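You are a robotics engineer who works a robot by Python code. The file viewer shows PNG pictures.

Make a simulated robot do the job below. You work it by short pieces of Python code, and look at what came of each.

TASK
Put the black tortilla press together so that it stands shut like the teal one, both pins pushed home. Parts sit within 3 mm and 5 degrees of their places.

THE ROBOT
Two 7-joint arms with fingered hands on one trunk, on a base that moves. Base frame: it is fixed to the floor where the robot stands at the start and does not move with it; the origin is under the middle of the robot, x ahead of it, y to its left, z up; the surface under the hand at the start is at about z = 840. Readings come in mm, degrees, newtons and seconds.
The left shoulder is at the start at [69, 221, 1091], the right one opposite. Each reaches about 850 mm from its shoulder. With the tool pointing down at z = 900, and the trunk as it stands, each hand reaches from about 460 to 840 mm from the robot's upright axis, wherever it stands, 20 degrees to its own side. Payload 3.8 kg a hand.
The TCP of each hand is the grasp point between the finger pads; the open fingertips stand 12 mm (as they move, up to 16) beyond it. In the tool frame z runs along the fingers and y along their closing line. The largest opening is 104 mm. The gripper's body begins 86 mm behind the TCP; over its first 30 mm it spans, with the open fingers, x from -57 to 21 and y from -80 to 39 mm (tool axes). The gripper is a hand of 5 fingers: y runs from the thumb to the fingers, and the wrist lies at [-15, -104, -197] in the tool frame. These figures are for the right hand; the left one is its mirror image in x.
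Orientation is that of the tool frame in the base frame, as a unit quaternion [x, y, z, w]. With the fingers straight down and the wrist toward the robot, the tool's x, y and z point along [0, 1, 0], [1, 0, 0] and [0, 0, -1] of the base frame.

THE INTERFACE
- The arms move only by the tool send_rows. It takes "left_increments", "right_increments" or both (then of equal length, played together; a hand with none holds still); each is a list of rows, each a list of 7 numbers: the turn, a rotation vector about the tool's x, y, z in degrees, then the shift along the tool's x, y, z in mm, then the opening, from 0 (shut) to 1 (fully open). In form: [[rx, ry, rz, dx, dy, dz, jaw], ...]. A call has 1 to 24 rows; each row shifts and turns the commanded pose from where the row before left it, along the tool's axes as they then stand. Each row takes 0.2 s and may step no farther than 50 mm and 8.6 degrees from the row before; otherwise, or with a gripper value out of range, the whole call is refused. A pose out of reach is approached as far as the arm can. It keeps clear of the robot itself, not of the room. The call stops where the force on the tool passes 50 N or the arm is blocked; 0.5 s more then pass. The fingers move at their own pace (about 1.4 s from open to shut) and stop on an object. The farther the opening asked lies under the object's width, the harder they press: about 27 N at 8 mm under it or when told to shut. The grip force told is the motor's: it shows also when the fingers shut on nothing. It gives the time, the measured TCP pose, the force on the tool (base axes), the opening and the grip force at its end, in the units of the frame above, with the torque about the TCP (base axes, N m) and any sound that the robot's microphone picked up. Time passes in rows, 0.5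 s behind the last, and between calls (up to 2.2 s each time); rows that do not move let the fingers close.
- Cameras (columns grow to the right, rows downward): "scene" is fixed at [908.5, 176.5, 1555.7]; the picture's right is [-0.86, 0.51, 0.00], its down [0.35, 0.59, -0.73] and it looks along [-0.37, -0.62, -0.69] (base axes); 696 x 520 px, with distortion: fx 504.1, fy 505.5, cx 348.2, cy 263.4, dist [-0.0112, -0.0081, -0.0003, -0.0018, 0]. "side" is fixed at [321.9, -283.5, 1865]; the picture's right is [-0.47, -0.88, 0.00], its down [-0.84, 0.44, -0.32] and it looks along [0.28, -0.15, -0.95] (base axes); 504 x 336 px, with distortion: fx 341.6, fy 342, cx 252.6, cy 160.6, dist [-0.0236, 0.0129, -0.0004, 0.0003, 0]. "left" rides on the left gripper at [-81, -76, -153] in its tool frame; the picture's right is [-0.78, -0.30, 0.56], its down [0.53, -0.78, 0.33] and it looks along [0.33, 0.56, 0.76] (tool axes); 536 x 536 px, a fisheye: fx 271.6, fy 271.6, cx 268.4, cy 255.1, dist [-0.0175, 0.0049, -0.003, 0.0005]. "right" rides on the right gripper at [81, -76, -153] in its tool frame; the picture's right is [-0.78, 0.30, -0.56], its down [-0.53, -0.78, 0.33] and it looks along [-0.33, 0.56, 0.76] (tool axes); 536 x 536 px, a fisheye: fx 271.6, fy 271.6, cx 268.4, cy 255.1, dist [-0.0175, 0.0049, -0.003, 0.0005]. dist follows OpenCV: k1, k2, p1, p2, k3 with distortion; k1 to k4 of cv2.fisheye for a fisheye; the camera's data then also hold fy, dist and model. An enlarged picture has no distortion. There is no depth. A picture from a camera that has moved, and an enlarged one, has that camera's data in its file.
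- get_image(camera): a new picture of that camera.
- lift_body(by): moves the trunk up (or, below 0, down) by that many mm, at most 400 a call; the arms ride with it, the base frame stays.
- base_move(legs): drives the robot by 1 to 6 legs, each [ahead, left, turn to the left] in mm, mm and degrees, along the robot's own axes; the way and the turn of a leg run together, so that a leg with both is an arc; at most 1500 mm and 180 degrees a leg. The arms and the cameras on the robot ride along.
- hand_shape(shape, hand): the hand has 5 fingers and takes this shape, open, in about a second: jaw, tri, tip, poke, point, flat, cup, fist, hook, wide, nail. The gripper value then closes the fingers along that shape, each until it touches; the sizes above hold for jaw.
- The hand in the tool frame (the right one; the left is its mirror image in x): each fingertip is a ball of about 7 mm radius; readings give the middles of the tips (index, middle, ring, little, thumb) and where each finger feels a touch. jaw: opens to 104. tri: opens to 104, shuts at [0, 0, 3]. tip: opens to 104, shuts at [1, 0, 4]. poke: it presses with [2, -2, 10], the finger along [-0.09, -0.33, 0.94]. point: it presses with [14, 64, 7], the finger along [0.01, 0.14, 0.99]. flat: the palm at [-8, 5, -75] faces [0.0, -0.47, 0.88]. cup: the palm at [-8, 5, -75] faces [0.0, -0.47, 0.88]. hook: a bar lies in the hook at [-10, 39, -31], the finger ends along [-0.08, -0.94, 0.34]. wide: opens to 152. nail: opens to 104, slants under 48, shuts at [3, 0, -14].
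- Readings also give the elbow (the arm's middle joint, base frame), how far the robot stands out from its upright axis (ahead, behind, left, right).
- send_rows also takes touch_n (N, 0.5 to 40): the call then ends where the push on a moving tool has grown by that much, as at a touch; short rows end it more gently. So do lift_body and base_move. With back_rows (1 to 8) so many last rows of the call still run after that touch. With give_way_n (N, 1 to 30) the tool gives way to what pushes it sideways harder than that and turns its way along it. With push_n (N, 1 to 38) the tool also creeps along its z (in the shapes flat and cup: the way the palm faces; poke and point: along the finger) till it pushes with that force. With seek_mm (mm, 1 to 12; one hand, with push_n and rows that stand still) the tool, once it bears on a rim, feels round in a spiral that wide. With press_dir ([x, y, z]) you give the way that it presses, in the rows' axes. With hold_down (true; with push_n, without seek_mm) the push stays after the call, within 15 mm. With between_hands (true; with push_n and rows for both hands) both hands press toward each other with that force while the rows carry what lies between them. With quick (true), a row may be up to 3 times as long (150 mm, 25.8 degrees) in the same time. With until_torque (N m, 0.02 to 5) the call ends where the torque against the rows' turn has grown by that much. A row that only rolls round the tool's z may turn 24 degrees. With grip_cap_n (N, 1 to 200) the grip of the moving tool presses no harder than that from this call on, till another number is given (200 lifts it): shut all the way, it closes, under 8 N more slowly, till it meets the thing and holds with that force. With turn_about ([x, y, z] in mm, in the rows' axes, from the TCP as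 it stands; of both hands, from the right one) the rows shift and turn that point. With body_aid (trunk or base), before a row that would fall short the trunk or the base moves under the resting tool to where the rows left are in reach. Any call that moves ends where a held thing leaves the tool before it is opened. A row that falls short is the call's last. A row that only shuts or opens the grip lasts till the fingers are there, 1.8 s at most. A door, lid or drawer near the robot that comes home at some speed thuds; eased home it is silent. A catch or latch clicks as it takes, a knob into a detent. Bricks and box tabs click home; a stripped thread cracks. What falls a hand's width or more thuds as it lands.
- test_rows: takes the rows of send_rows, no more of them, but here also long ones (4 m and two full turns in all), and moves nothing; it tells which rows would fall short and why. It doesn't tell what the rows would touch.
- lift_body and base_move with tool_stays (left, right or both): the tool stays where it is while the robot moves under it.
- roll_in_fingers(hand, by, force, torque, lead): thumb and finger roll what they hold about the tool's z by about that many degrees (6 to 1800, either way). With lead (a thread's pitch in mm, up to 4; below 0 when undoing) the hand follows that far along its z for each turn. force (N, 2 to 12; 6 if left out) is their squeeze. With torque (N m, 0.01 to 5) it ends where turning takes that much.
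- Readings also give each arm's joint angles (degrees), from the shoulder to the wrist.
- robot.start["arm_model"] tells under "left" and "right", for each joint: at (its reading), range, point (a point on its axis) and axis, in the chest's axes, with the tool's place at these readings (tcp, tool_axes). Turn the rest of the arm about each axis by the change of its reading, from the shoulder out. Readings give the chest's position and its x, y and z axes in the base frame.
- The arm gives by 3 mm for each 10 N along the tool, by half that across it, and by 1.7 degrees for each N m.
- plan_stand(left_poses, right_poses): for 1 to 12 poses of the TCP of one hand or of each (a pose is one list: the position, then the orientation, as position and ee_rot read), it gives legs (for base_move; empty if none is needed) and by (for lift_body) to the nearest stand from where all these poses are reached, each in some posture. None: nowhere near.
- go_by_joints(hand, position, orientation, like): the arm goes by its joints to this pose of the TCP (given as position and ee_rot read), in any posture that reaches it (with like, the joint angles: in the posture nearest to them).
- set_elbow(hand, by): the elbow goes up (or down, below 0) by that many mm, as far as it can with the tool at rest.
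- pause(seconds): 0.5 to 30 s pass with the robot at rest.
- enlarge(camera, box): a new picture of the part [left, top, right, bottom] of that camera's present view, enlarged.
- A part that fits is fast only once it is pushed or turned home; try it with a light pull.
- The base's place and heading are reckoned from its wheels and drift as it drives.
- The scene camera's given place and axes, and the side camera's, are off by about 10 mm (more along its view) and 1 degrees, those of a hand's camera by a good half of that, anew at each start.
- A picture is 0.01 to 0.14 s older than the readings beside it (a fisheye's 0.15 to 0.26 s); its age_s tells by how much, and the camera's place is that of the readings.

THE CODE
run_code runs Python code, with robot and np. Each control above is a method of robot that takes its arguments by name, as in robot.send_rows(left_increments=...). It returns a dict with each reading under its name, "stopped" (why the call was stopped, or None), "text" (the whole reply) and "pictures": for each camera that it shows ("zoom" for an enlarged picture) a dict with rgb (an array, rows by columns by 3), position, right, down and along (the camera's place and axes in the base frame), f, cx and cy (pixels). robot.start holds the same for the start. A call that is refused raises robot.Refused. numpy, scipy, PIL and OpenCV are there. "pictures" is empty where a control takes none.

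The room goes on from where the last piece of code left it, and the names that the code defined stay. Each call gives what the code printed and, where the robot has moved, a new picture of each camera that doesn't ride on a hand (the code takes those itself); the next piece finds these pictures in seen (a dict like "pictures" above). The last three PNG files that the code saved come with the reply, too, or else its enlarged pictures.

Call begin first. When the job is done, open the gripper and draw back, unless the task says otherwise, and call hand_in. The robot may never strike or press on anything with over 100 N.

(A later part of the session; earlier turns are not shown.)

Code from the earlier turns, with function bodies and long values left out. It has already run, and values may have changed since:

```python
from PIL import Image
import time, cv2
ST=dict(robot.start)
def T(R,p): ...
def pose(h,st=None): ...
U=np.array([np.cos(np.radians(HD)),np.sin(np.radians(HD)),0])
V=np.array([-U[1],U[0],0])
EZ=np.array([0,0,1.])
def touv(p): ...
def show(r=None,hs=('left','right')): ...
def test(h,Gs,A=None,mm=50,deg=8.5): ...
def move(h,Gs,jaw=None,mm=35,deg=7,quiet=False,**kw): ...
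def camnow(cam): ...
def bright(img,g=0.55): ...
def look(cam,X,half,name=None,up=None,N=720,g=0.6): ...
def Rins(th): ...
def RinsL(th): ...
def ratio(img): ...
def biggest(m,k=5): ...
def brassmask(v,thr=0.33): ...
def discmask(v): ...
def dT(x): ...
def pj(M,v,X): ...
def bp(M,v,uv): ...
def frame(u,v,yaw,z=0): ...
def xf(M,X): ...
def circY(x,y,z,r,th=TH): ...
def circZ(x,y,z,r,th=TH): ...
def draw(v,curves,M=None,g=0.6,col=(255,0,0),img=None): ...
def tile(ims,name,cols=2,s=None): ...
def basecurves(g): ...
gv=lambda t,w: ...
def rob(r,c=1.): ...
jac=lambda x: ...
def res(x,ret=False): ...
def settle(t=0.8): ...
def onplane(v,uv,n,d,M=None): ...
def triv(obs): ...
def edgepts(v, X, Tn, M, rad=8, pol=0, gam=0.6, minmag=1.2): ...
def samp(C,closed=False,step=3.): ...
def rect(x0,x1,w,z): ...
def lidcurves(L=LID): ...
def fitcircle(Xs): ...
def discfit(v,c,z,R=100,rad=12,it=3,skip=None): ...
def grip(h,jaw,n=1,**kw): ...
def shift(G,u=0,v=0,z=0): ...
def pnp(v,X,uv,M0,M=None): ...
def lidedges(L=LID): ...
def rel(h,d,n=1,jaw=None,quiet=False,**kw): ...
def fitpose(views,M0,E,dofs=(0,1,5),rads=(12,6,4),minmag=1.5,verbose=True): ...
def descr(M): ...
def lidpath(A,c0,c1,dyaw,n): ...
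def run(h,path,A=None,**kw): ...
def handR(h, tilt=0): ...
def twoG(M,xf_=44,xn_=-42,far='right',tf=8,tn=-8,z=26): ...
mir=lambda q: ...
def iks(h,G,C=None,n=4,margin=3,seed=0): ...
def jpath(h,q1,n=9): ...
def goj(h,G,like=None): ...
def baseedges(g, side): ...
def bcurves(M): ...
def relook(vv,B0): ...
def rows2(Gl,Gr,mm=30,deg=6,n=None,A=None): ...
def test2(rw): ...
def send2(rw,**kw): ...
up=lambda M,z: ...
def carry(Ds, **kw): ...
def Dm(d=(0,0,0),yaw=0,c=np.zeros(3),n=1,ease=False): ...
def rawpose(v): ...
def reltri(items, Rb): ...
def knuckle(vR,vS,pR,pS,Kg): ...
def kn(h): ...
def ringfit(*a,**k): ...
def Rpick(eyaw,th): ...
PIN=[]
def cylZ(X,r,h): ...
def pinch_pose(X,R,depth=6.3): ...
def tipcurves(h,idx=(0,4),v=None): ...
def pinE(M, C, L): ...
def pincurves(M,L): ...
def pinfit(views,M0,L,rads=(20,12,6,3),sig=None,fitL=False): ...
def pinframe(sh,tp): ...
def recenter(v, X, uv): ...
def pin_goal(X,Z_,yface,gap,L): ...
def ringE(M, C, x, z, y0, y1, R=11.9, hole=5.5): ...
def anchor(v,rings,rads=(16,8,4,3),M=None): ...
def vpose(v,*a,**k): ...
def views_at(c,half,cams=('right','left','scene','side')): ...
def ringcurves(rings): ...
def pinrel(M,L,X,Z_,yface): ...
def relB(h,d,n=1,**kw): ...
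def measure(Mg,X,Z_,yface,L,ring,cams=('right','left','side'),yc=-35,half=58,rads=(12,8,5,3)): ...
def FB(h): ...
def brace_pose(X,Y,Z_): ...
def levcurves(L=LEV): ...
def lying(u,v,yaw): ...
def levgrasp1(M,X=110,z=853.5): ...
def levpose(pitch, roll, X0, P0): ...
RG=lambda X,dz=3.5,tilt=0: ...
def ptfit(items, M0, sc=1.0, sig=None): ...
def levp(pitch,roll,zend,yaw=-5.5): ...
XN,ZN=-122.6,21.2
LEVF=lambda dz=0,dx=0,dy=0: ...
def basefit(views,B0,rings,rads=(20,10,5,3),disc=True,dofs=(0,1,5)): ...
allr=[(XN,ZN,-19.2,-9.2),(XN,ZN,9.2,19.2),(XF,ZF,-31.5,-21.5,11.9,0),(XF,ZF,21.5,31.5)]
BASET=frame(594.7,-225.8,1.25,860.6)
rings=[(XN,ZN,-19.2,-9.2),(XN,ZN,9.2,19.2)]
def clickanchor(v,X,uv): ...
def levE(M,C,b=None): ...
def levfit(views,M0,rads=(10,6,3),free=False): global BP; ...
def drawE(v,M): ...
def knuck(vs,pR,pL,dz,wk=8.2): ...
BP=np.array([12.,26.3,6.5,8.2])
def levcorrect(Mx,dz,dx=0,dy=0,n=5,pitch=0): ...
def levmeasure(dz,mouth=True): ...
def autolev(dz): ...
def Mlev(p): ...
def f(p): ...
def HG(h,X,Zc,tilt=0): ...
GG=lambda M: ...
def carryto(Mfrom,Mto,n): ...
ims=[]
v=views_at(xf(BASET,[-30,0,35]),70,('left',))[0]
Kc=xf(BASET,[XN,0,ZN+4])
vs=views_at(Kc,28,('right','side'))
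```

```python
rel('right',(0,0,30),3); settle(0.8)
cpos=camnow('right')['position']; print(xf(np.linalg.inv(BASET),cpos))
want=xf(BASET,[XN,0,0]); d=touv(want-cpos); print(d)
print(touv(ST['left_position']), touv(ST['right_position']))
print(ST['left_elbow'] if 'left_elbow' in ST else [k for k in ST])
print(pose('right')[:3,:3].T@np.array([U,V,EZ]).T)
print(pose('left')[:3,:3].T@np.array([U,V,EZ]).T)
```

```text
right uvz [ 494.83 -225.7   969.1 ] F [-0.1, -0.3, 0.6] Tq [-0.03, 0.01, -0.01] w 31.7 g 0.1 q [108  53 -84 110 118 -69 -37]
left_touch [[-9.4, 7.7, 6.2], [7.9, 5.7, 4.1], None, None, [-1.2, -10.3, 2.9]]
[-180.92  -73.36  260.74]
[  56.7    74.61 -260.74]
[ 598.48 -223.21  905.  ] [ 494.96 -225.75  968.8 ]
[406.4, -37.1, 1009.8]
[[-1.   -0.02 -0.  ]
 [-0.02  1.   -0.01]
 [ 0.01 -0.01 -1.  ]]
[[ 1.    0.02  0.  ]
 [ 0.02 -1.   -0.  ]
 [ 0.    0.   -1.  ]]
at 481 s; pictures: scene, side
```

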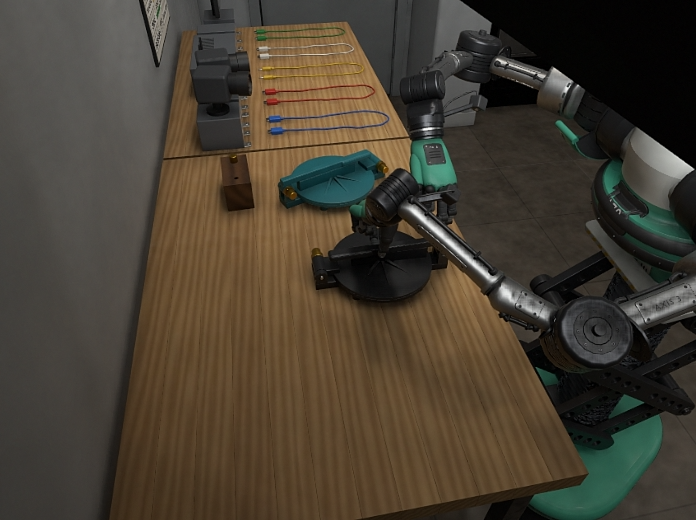

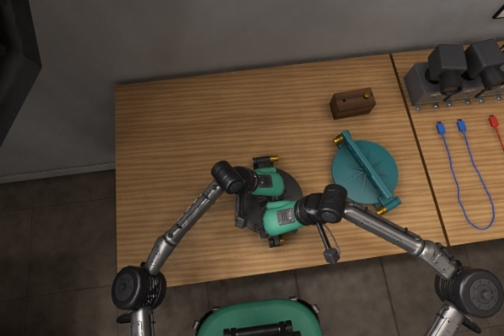

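```python
rel('right',(10,-70,0),4); settle(0.8)
vs=views_at(Kc,30,('right','left','side'))
tile([bright(v['rgb'],0.45) for v in vs],'a',3,660)
for v in vs: print(v['cam'],xf(np.linalg.inv(BASET),vpose(v)[:3,3]))
```

```text
right uvz [ 504.3  -298.03  967.8 ] F [0.0, 0.4, -0.4] Tq [0.03, 0.01, 0.0] w 31.7 g 0.1 q [107  62 -83 108 122 -74 -47]
left_touch [[-8.3, 8.6, 6.9], [8.2, 5.7, 3.1], None, None, [-0.1, -10.2, 3.5]]
right [-166.07 -144.92  259.72]
left [-71.95  76.88 201.84]
side [-199.24   77.25 1000.87]
at 483 s; pictures: scene, side, a.png
```

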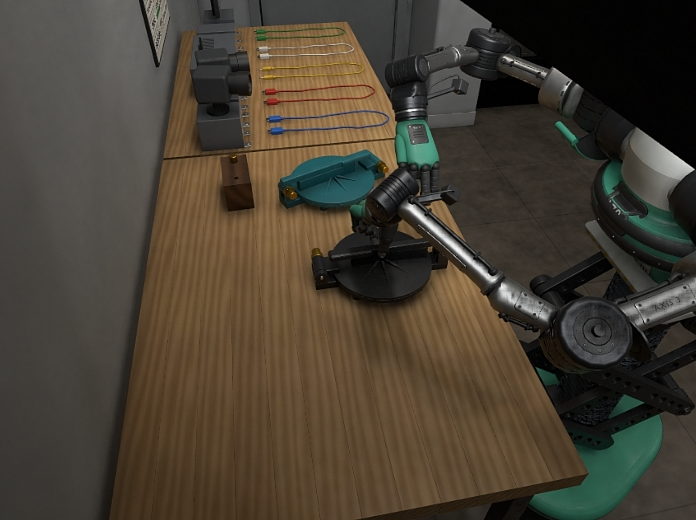

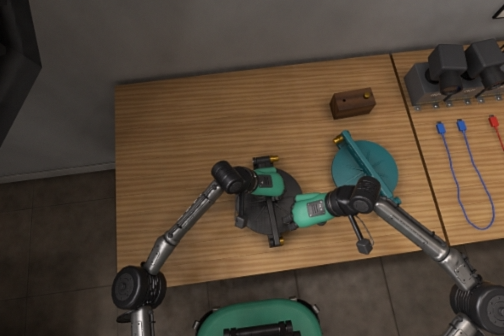

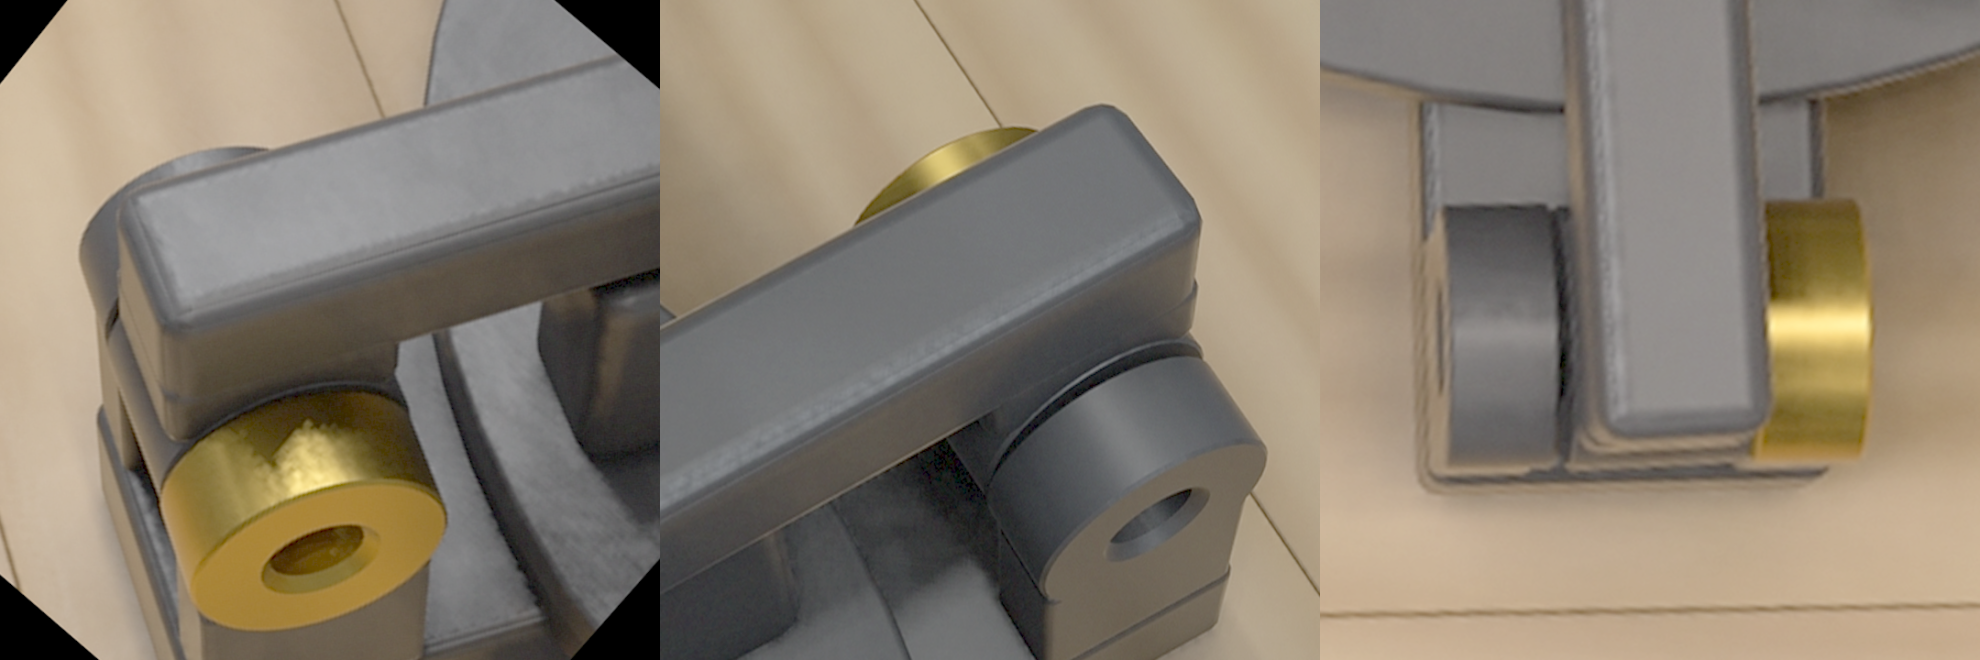

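```python
vs=views_at(xf(BASET,[-10,0,35]),135,('right','side','scene'))
tile([bright(v['rgb'],0.5) for v in vs]+[drawE(vs[0],LEVF(0))],'a',2,720)
show()
```

```text
left uvz [ 598.39 -223.25  905.  ] F [0.4, 0.0, -1.3] Tq [-0.03, 0.02, 0.03] w 11.2 g 14.3 q [ 84  13 -60  74  86 -78 -36]
right uvz [ 504.85 -296.96  966.7 ] F [0.6, -0.3, 0.7] Tq [0.03, 0.0, 0.02] w 31.7 g 0.0 q [107  62 -83 107 122 -74 -47]
at 483 s; pictures: a.png
```

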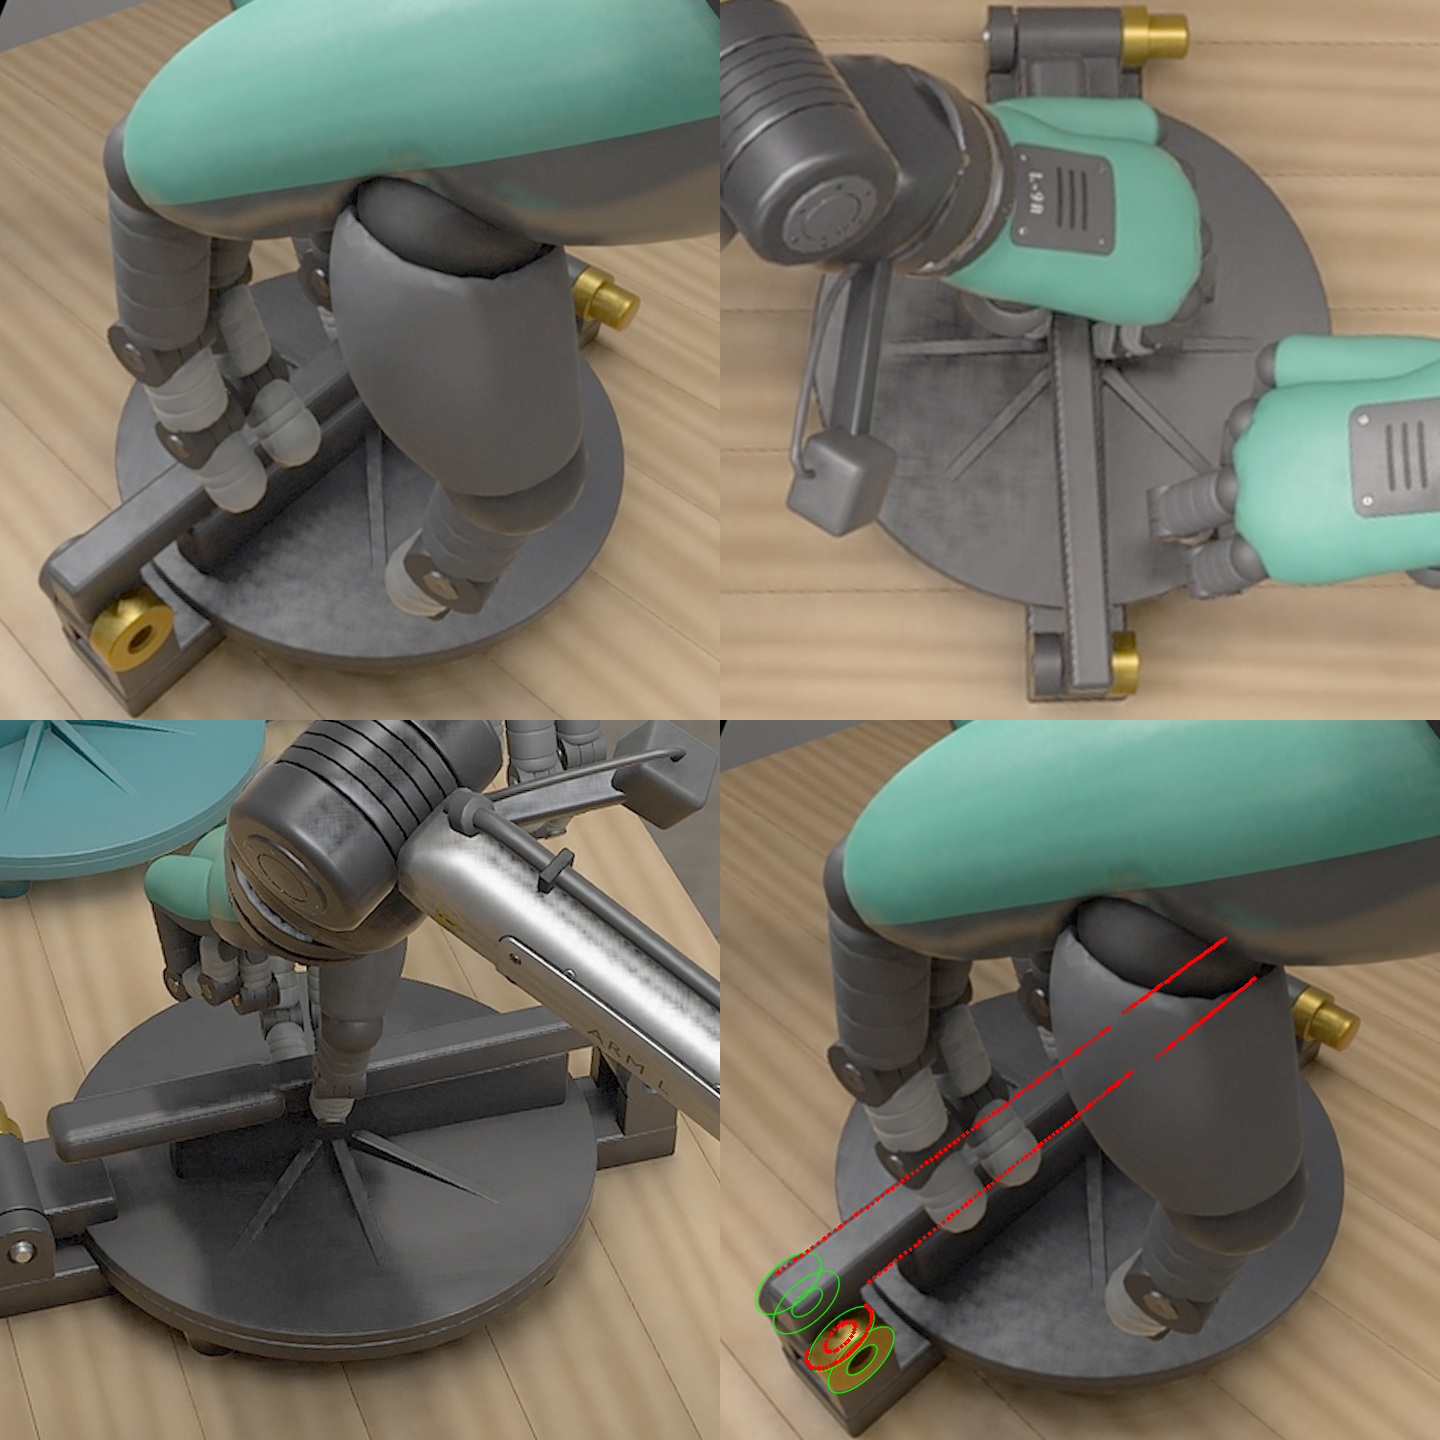

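```python
rel('left',(0,0,-0.4),1,quiet=True)
for j in (0.07,0.11,0.16,0.24,0.34):
    grip('left',j,2)
settle(0.6);show()
rel('left',(0,0,30),5,quiet=True); rel('left',(0,0,35),3); settle(0.8)
vs=views_at(Kc,30,('right','left','side'))
v2=views_at(xf(BASET,[-10,0,35]),135,('left','side','scene'))
tile([bright(v['rgb'],0.45) for v in vs+v2],'a',3,640)
```

```text
left uvz [ 598.32 -223.06  905.2 ] F [1.2, 0.2, 0.6] Tq [-0.06, -0.02, -0.02] w 10.8 g 13.0 q [ 84  13 -60  74  86 -78 -36]
left_touch [[-9.7, 7.6, 5.0], [8.9, 6.9, 5.5], None, None, [-0.6, -10.0, 3.6]]
   tips [[-8.7, 10.9, 3.7], [7.4, 11.3, 2.7], [24.6, -4.2, -65.7], [37.3, -5.0, -70.1], [0.2, -15.0, 2.4]]
left uvz [ 597.06 -223.98  904.5 ] F [-0.1, 0.2, 1.1] Tq [-0.03, -0.02, -0.04] w 11.9 g 3.4 q [ 84  13 -60  74  86 -78 -36]
left_touch [[-9.3, 5.4, 4.1], [10.9, 6.3, 8.2], None, None, [-0.3, -10.4, 2.9]]
   tips [[-8.0, 11.4, 4.7], [9.1, 11.5, 3.2], [25.1, -7.3, -58.5], [36.1, -8.6, -62.9], [-0.5, -15.8, 3.2]]
left uvz [ 597.19 -224.03  904.3 ] F [-0.2, -0.7, 1.0] Tq [-0.02, -0.03, 0.02] w 13.9 g 0.1 q [ 84  13 -60  74  86 -78 -36]
left_touch [None, [11.8, 10.3, 10.4], None, None, None]
   tips [[-7.9, 15.0, 4.3], [9.5, 12.4, 3.2], [25.1, -7.3, -58.5], [36.7, -7.7, -64.1], [-0.2, -17.4, 3.0]]
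left uvz [ 597.89 -222.8   904.9 ] F [-0.4, 0.1, 0.2] Tq [0.01, -0.02, 0.04] w 22.9 g 0.0 q [ 84  13 -60  74  86 -78 -36]
   tips [[-7.6, 20.4, 4.0], [8.6, 19.3, 4.1], [25.0, -7.0, -56.1], [36.6, -7.5, -61.8], [-1.1, -20.6, 2.8]]
left uvz [ 597.89 -222.8   905.  ] F [-0.5, 0.3, 0.2] Tq [-0.04, 0.02, 0.01] w 31.1 g 0.1 q [ 84  13 -60  74  86 -78 -36]
   tips [[-8.9, 25.0, 3.9], [9.3, 25.2, 3.6], [25.0, -7.0, -56.1], [36.6, -7.5, -61.8], [0.0, -25.7, 4.4]]
left uvz [ 597.89 -222.8   905.  ] F [0.0, 0.7, 0.4] Tq [0.03, -0.02, -0.01] w 31.1 g 0.1 q [ 84  13 -60  74  86 -78 -36]
right uvz [ 504.63 -296.94  966.8 ] F [-0.7, -0.1, 0.7] Tq [0.01, -0.03, 0.02] w 31.7 g 0.0 q [107  62 -83 107 122 -74 -47]
left uvz [ 598.47 -224.29  968.6 ] F [-0.2, 0.5, 0.0] Tq [0.02, 0.02, -0.02] w 31.1 g 0.0 q [ 90  11 -57  72  88 -84 -33]
at 492 s; pictures: scene, side, a.png
```

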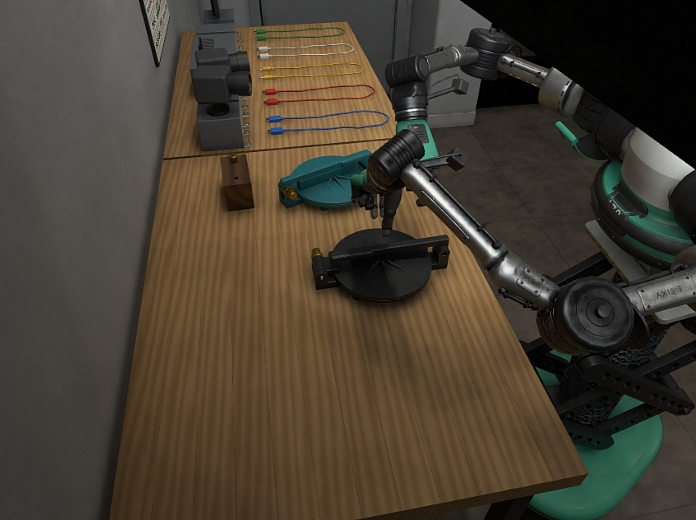

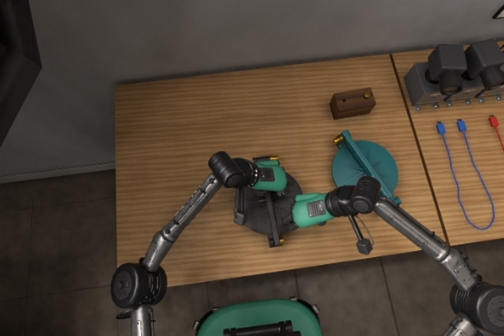

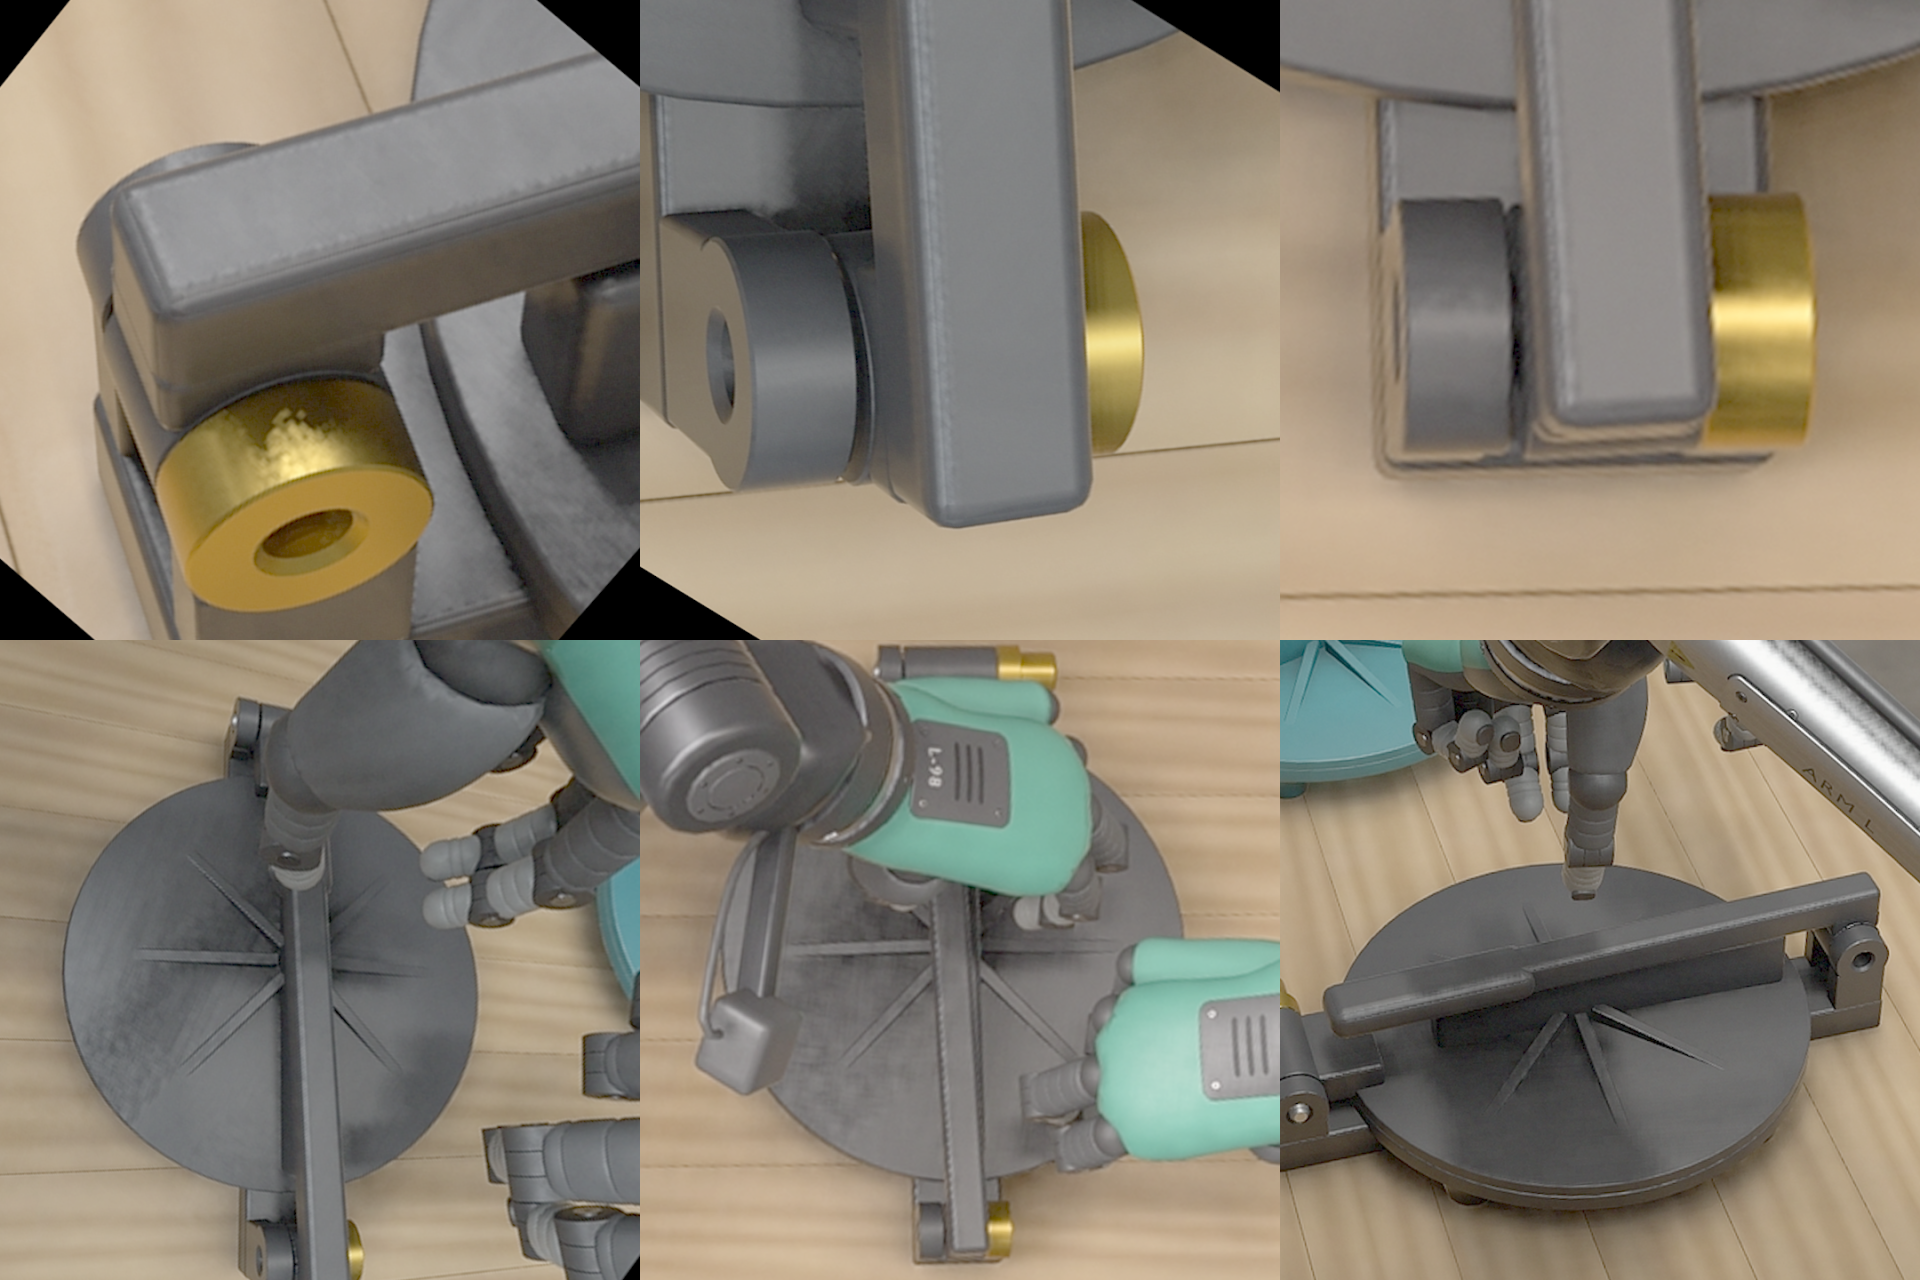

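```python
rel('right',(30,-80,70),5,grip_cap_n=200); 
rel('left',(0,-70,25),4,grip_cap_n=200); settle(0.8)
print(xf(np.linalg.inv(BASET),camnow('left')['position']))
vs=views_at(xf(BASET,[-10,0,35]),140,('left','side'))
v3=views_at(Kc,30,('left',))
tile([bright(v['rgb'],0.45) for v in vs+v3]+[drawE(vs[0],LEVF(0))],'a',2,720)
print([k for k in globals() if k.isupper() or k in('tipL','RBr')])
print(touv(PIN[0]),touv(PIN[1]))
```

```text
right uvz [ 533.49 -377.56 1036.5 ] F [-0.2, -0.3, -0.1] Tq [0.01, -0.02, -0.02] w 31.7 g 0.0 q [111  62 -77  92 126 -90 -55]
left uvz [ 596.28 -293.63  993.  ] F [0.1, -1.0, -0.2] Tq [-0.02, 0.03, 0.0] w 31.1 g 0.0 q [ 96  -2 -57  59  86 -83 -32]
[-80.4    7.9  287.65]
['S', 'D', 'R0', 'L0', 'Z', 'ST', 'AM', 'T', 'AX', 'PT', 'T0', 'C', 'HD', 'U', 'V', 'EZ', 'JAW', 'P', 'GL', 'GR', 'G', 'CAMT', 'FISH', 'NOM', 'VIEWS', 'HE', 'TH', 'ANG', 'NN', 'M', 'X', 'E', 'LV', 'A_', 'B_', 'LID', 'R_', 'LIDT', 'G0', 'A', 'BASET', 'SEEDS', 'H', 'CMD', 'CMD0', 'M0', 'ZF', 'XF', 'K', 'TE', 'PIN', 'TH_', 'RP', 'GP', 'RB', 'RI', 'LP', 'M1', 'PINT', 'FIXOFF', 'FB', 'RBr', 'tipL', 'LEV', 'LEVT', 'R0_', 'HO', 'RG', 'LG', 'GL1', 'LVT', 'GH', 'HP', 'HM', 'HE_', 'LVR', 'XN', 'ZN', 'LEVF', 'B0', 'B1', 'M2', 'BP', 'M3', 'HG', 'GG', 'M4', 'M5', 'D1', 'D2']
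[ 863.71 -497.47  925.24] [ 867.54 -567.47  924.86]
at 496 s; pictures: scene, side, a.png
```

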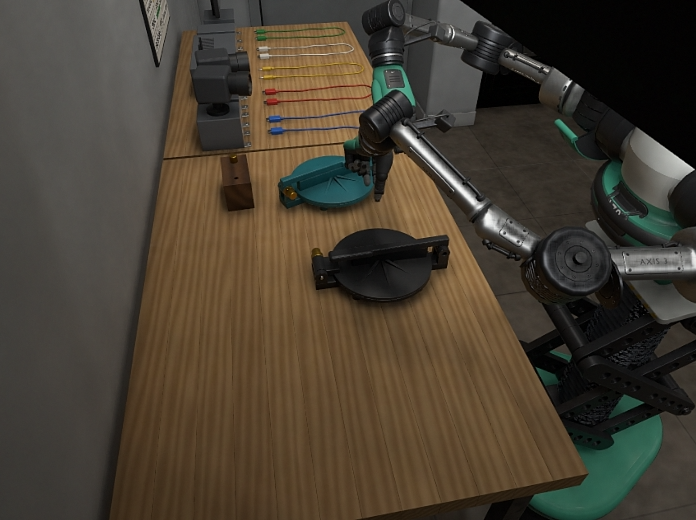

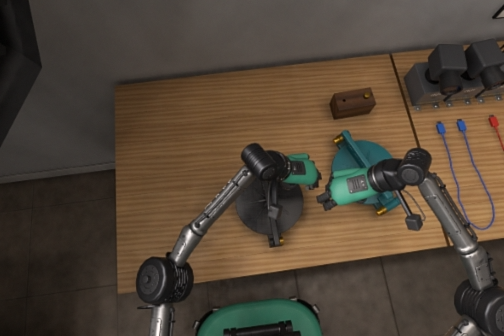

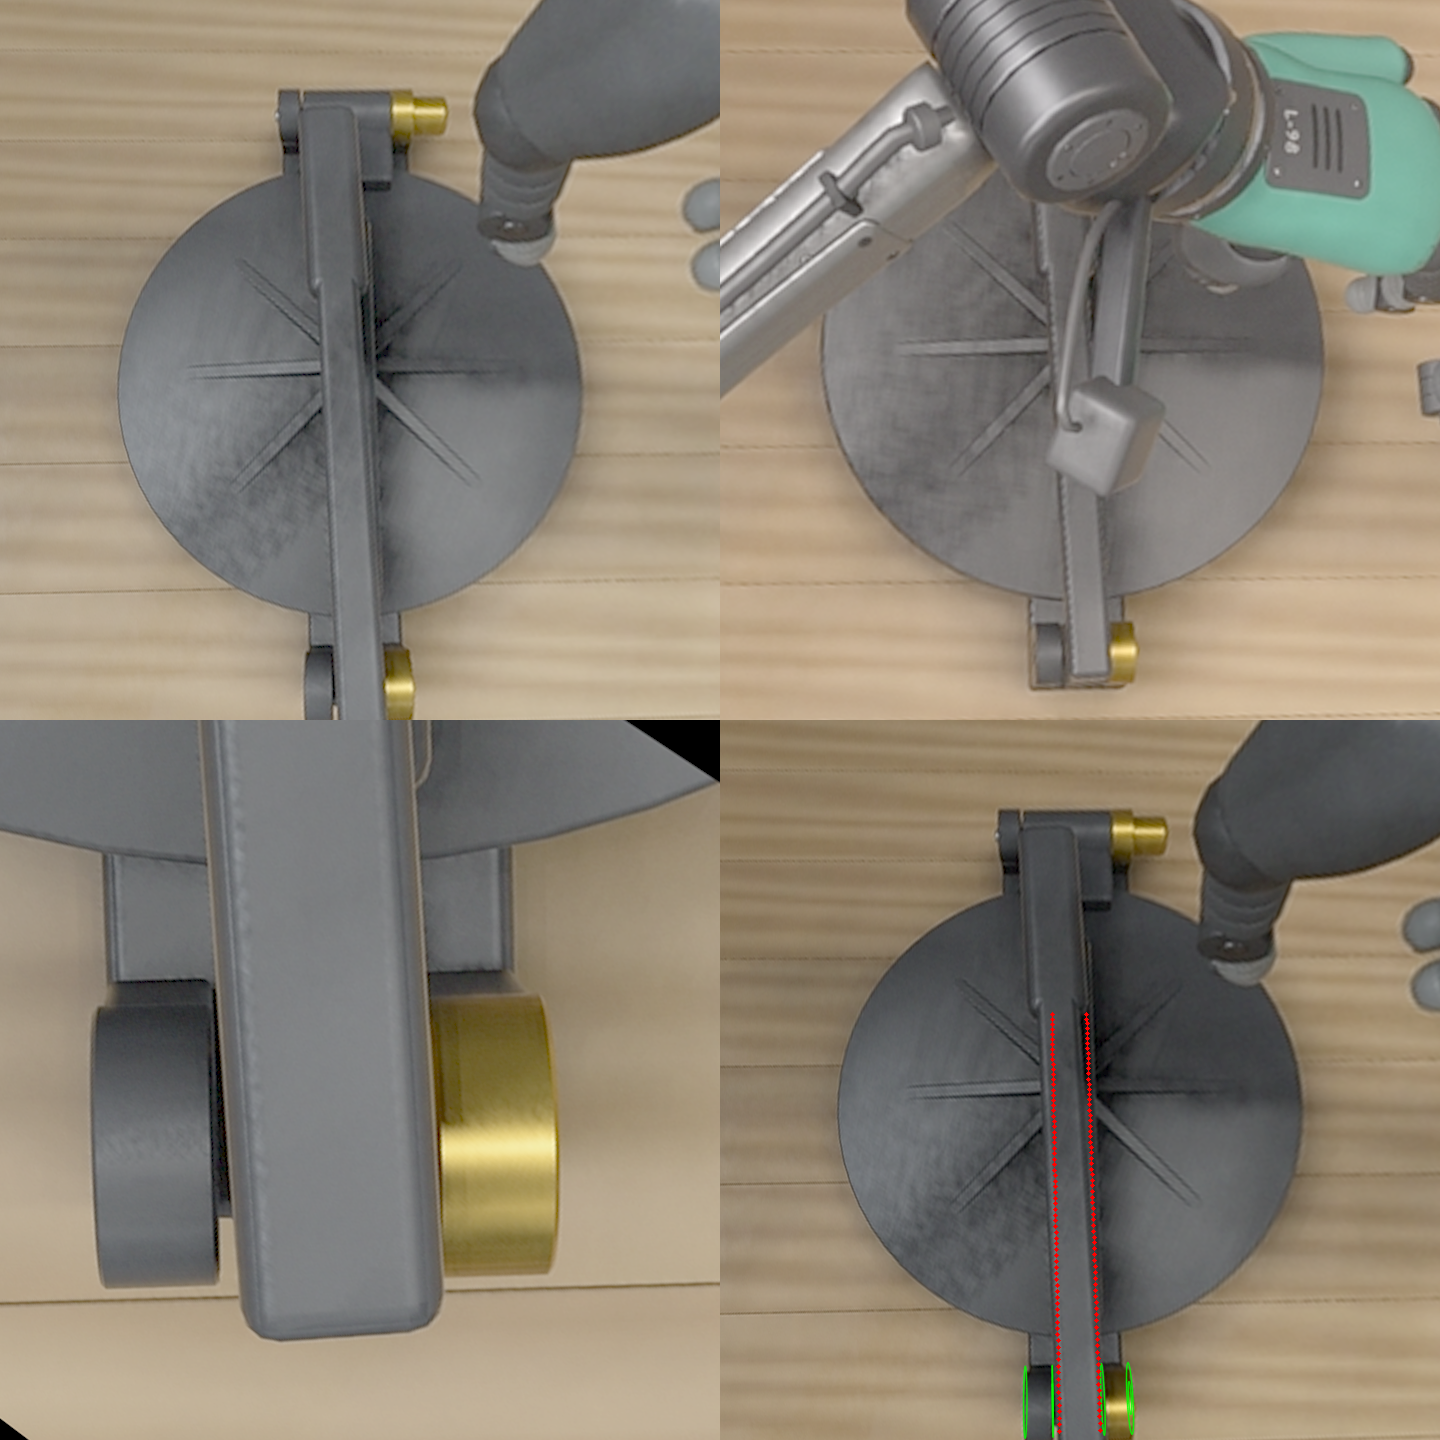

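```python
def levtop(show_=True):
    v=look('left',xf(BASET,[0,0,30]),150,N=1100)
    Bn=basefit([v],BASET,allr,rads=(14,8,4,3))
    C=vpose(v)
    M=Bn@T(np.eye(3),[XN,0,ZN])
    # rectify on the plane of the bar's top edge
    xs=np.arange(-20,240,0.25); ys=np.arange(-40,40,0.25)
    G_=np.stack(np.meshgrid(xs,ys[::-1]),-1).reshape(-1,2); X=xf(M,np.c_[G_,np.full(len(G_),24.5)])
    uv=pj(C,v,X).reshape(len(ys),len(xs),2).astype(np.float32)
    im=cv2.remap(bright(v['rgb'],0.5),uv[...,0],uv[...,1],cv2.INTER_CUBIC)
    im=cv2.resize(im,None,fx=1.5,fy=1.5,interpolation=cv2.INTER_CUBIC)
    def px(x,y): return (int(round((x+20)*6)),int(round((39.75-y)*6)))
    for x in range(-10,235,5):
        w=6.7 if x<146 else 10
        for s in(1,-1): cv2.circle(im,px(x,s*w),1,(255,0,0),-1)
    Image.fromarray(im).save('a.png'); return Bn,v
Bn,v=levtop()
print(descr(BASET))
```

```text
base uvz [ 593.74 -226.41  860.6 ] yaw 1.10 pitch 0.00 roll 0.00 inl 194 301
uvz [ 594.7 -225.8  860.6] yaw 1.25 pitch 0.00 roll 0.00
at 496 s; pictures: a.png
```

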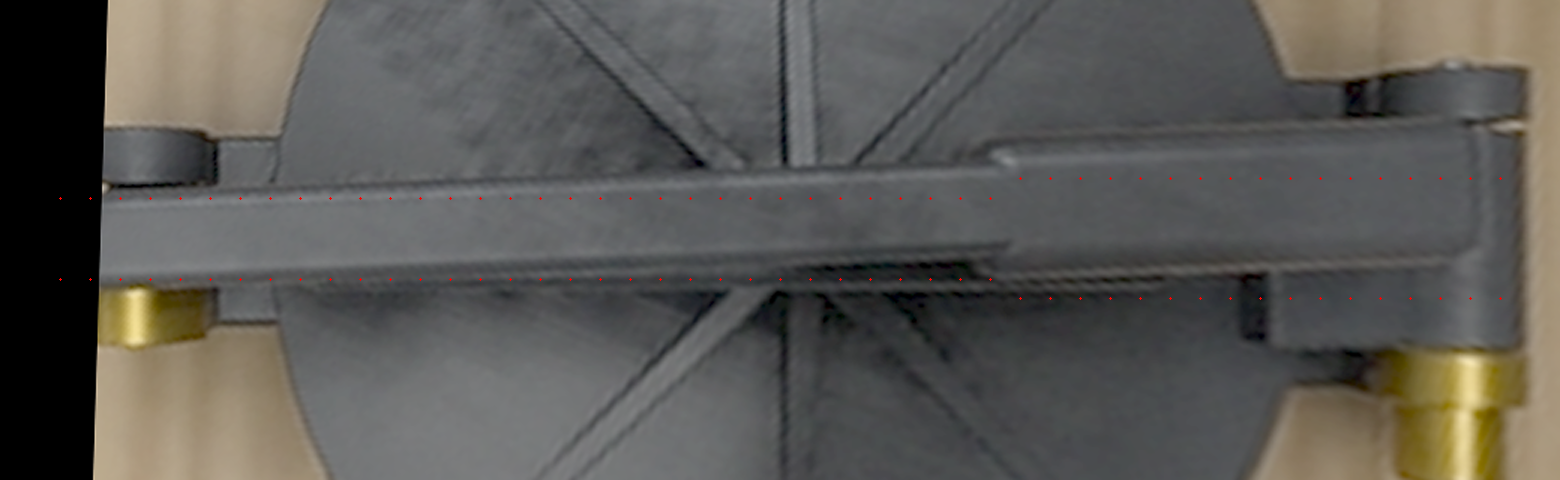

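```python
RL=pose('left')[:3,:3]
G1=T(RL,xf(BASET,[XN+203,5,ZN+19+4.4+45])); G2=T(RL,xf(BASET,[XN+203,5,ZN+19+4.4]))
print(test('left',[G1,G2]))
move('left',[G1]); settle(0.6)
move('left',[G2],mm=8,touch_n=2.5); settle(0.8); show()
vs=views_at(xf(BASET,[40,0,35]),80,('left','scene','side','right'))
tile([drawE(v,LEVF(0)) for v in vs],'a',2,720)
```

```text
left 4 rows: every row is in reach
True
left uvz [ 675.85 -218.98  948.4 ] F [0.5, 0.4, 0.7] Tq [0.0, 0.02, -0.03] w 31.1 g 0.0 q [ 96  -2 -55  38  87 -84 -53]
   err [-0.87 -0.07  1.8 ] 0.16
left uvz [ 673.09 -218.22  905.4 ] F [0.5, 0.9, -0.2] Tq [0.0, 0.0, -0.01] w 31.1 g 0.0 q [ 92   0 -58  41  88 -80 -54]
   err [ 1.88 -0.83 -0.2 ] 0.0
left uvz [ 673.3  -217.93  905.2 ] F [0.9, 0.1, -0.3] Tq [-0.02, 0.03, 0.0] w 31.1 g 0.0 q [ 92   0 -58  41  88 -80 -54]
right uvz [ 534.08 -376.58 1036.5 ] F [0.5, 0.6, -0.3] Tq [0.04, 0.0, 0.03] w 31.7 g 0.1 q [114  62 -81  92 128 -89 -56]
at 500 s; pictures: scene, side, a.png
```

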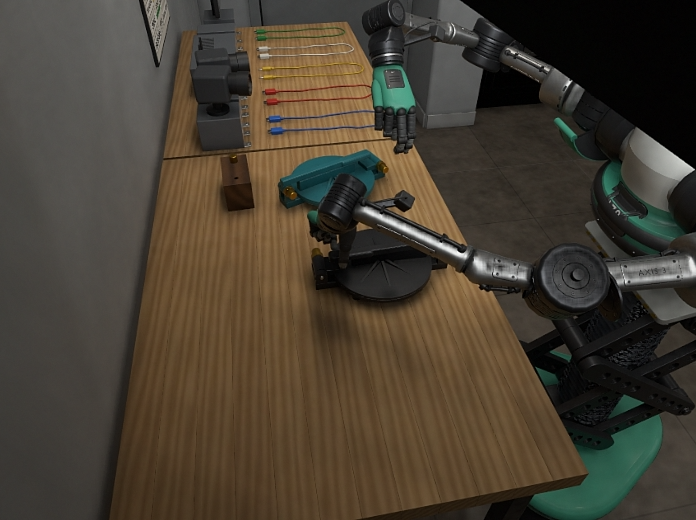

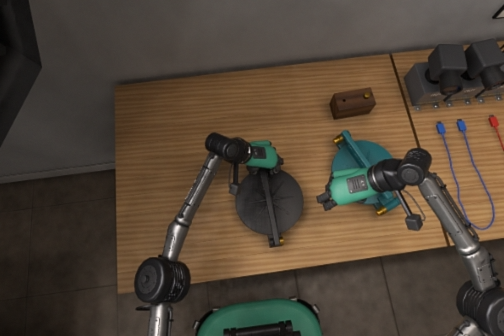

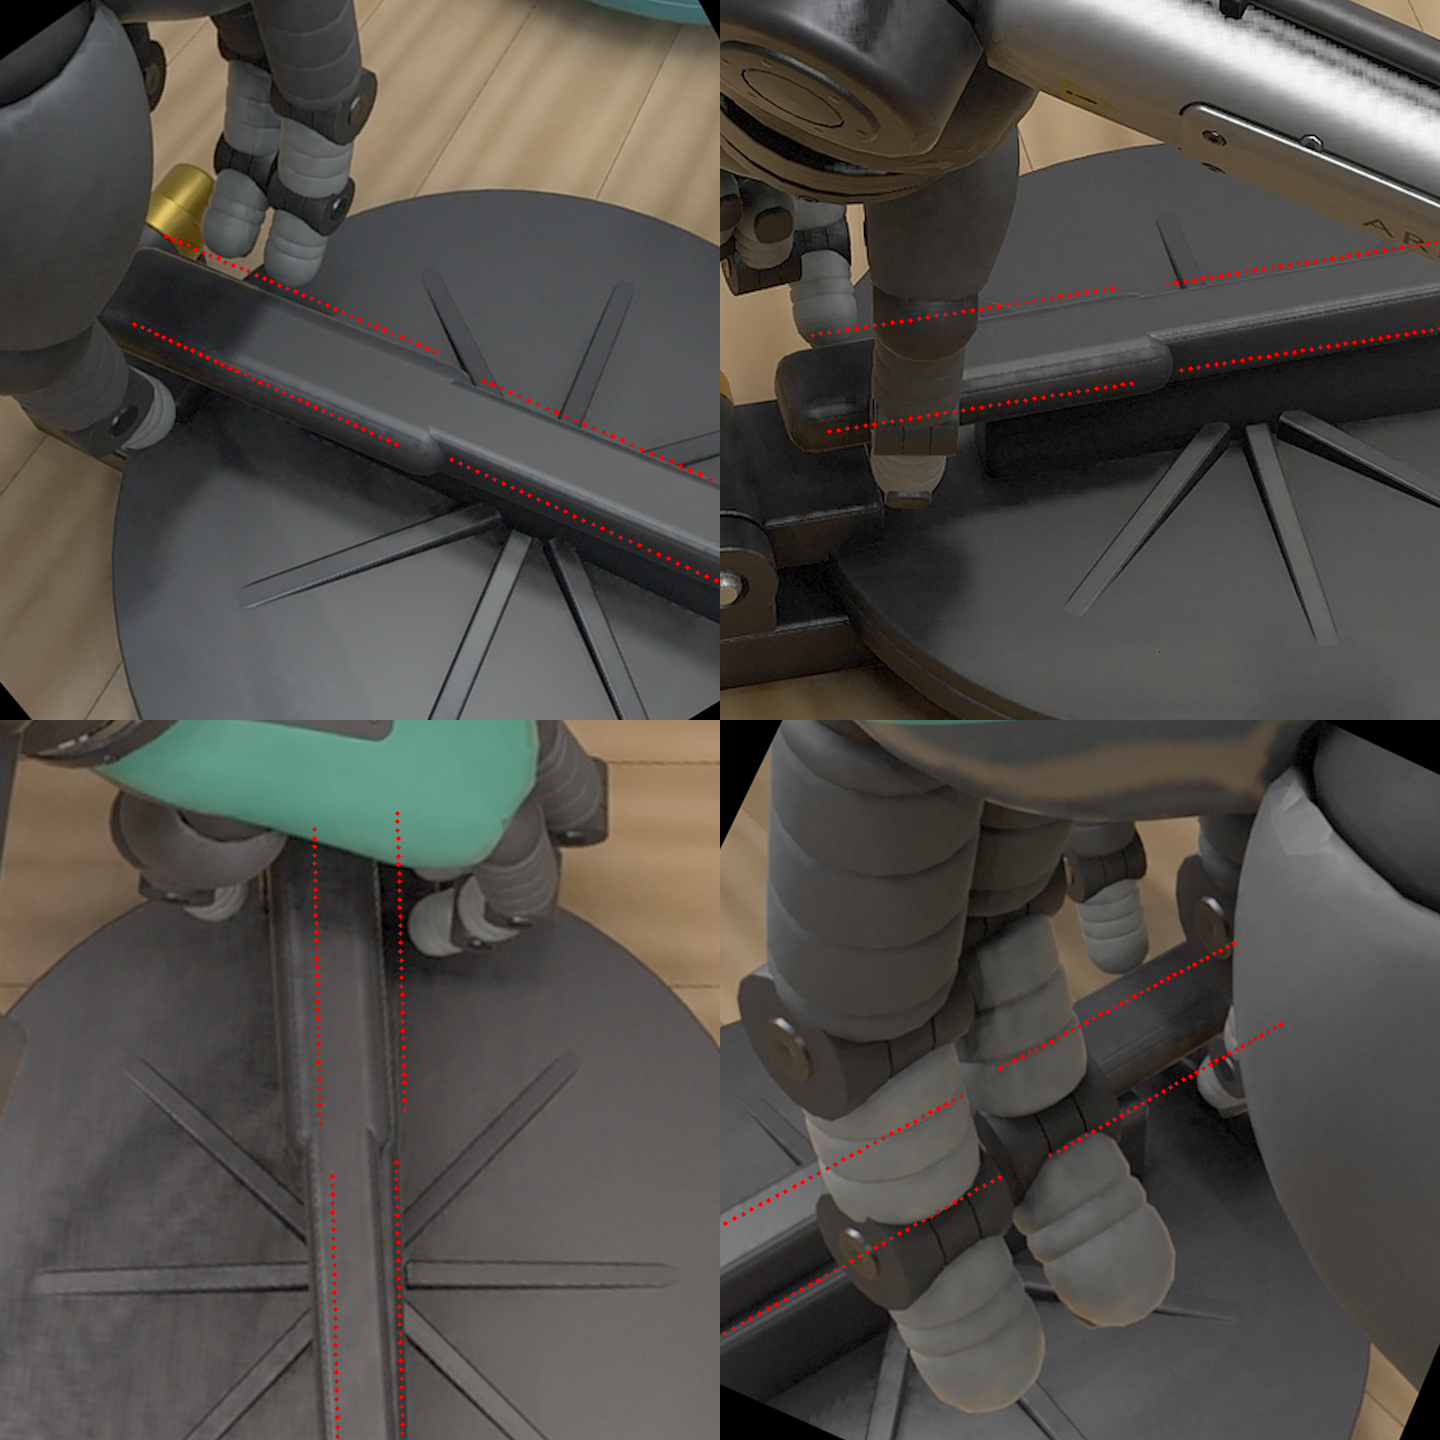

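```python
relB('left',(0,-10,0),10,touch_n=4); settle(0.8); show()
def sidelev():
    vs=views_at(xf(BASET,[40,0,35]),80,('side','left'))+views_at(Kc,30,('side',))
    tile([drawE(v,LEVF(0)) for v in vs[:2]]+[bright(vs[2]['rgb'],.45)],'a',3,660)
    return vs
vs=sidelev()
```

```text
left uvz [ 673.85 -228.54  903.9 ] F [0.5, 0.4, 0.5] Tq [-0.02, -0.02, -0.02] w 35.5 g 0.1 q [ 93  -2 -58  38  88 -80 -54]
left_touch [None, None, None, None, [-0.2, -18.9, 3.0]]
left uvz [ 673.72 -228.48  904.  ] F [0.6, 0.5, -0.2] Tq [0.03, -0.01, 0.02] w 34.7 g 0.1 q [ 93  -2 -58  38  88 -80 -54]
right uvz [ 534.04 -376.49 1036.6 ] F [-0.9, 0.0, 0.7] Tq [-0.01, 0.0, -0.01] w 31.7 g 0.1 q [114  62 -81  92 128 -89 -56]
at 504 s; pictures: scene, side, a.png
```

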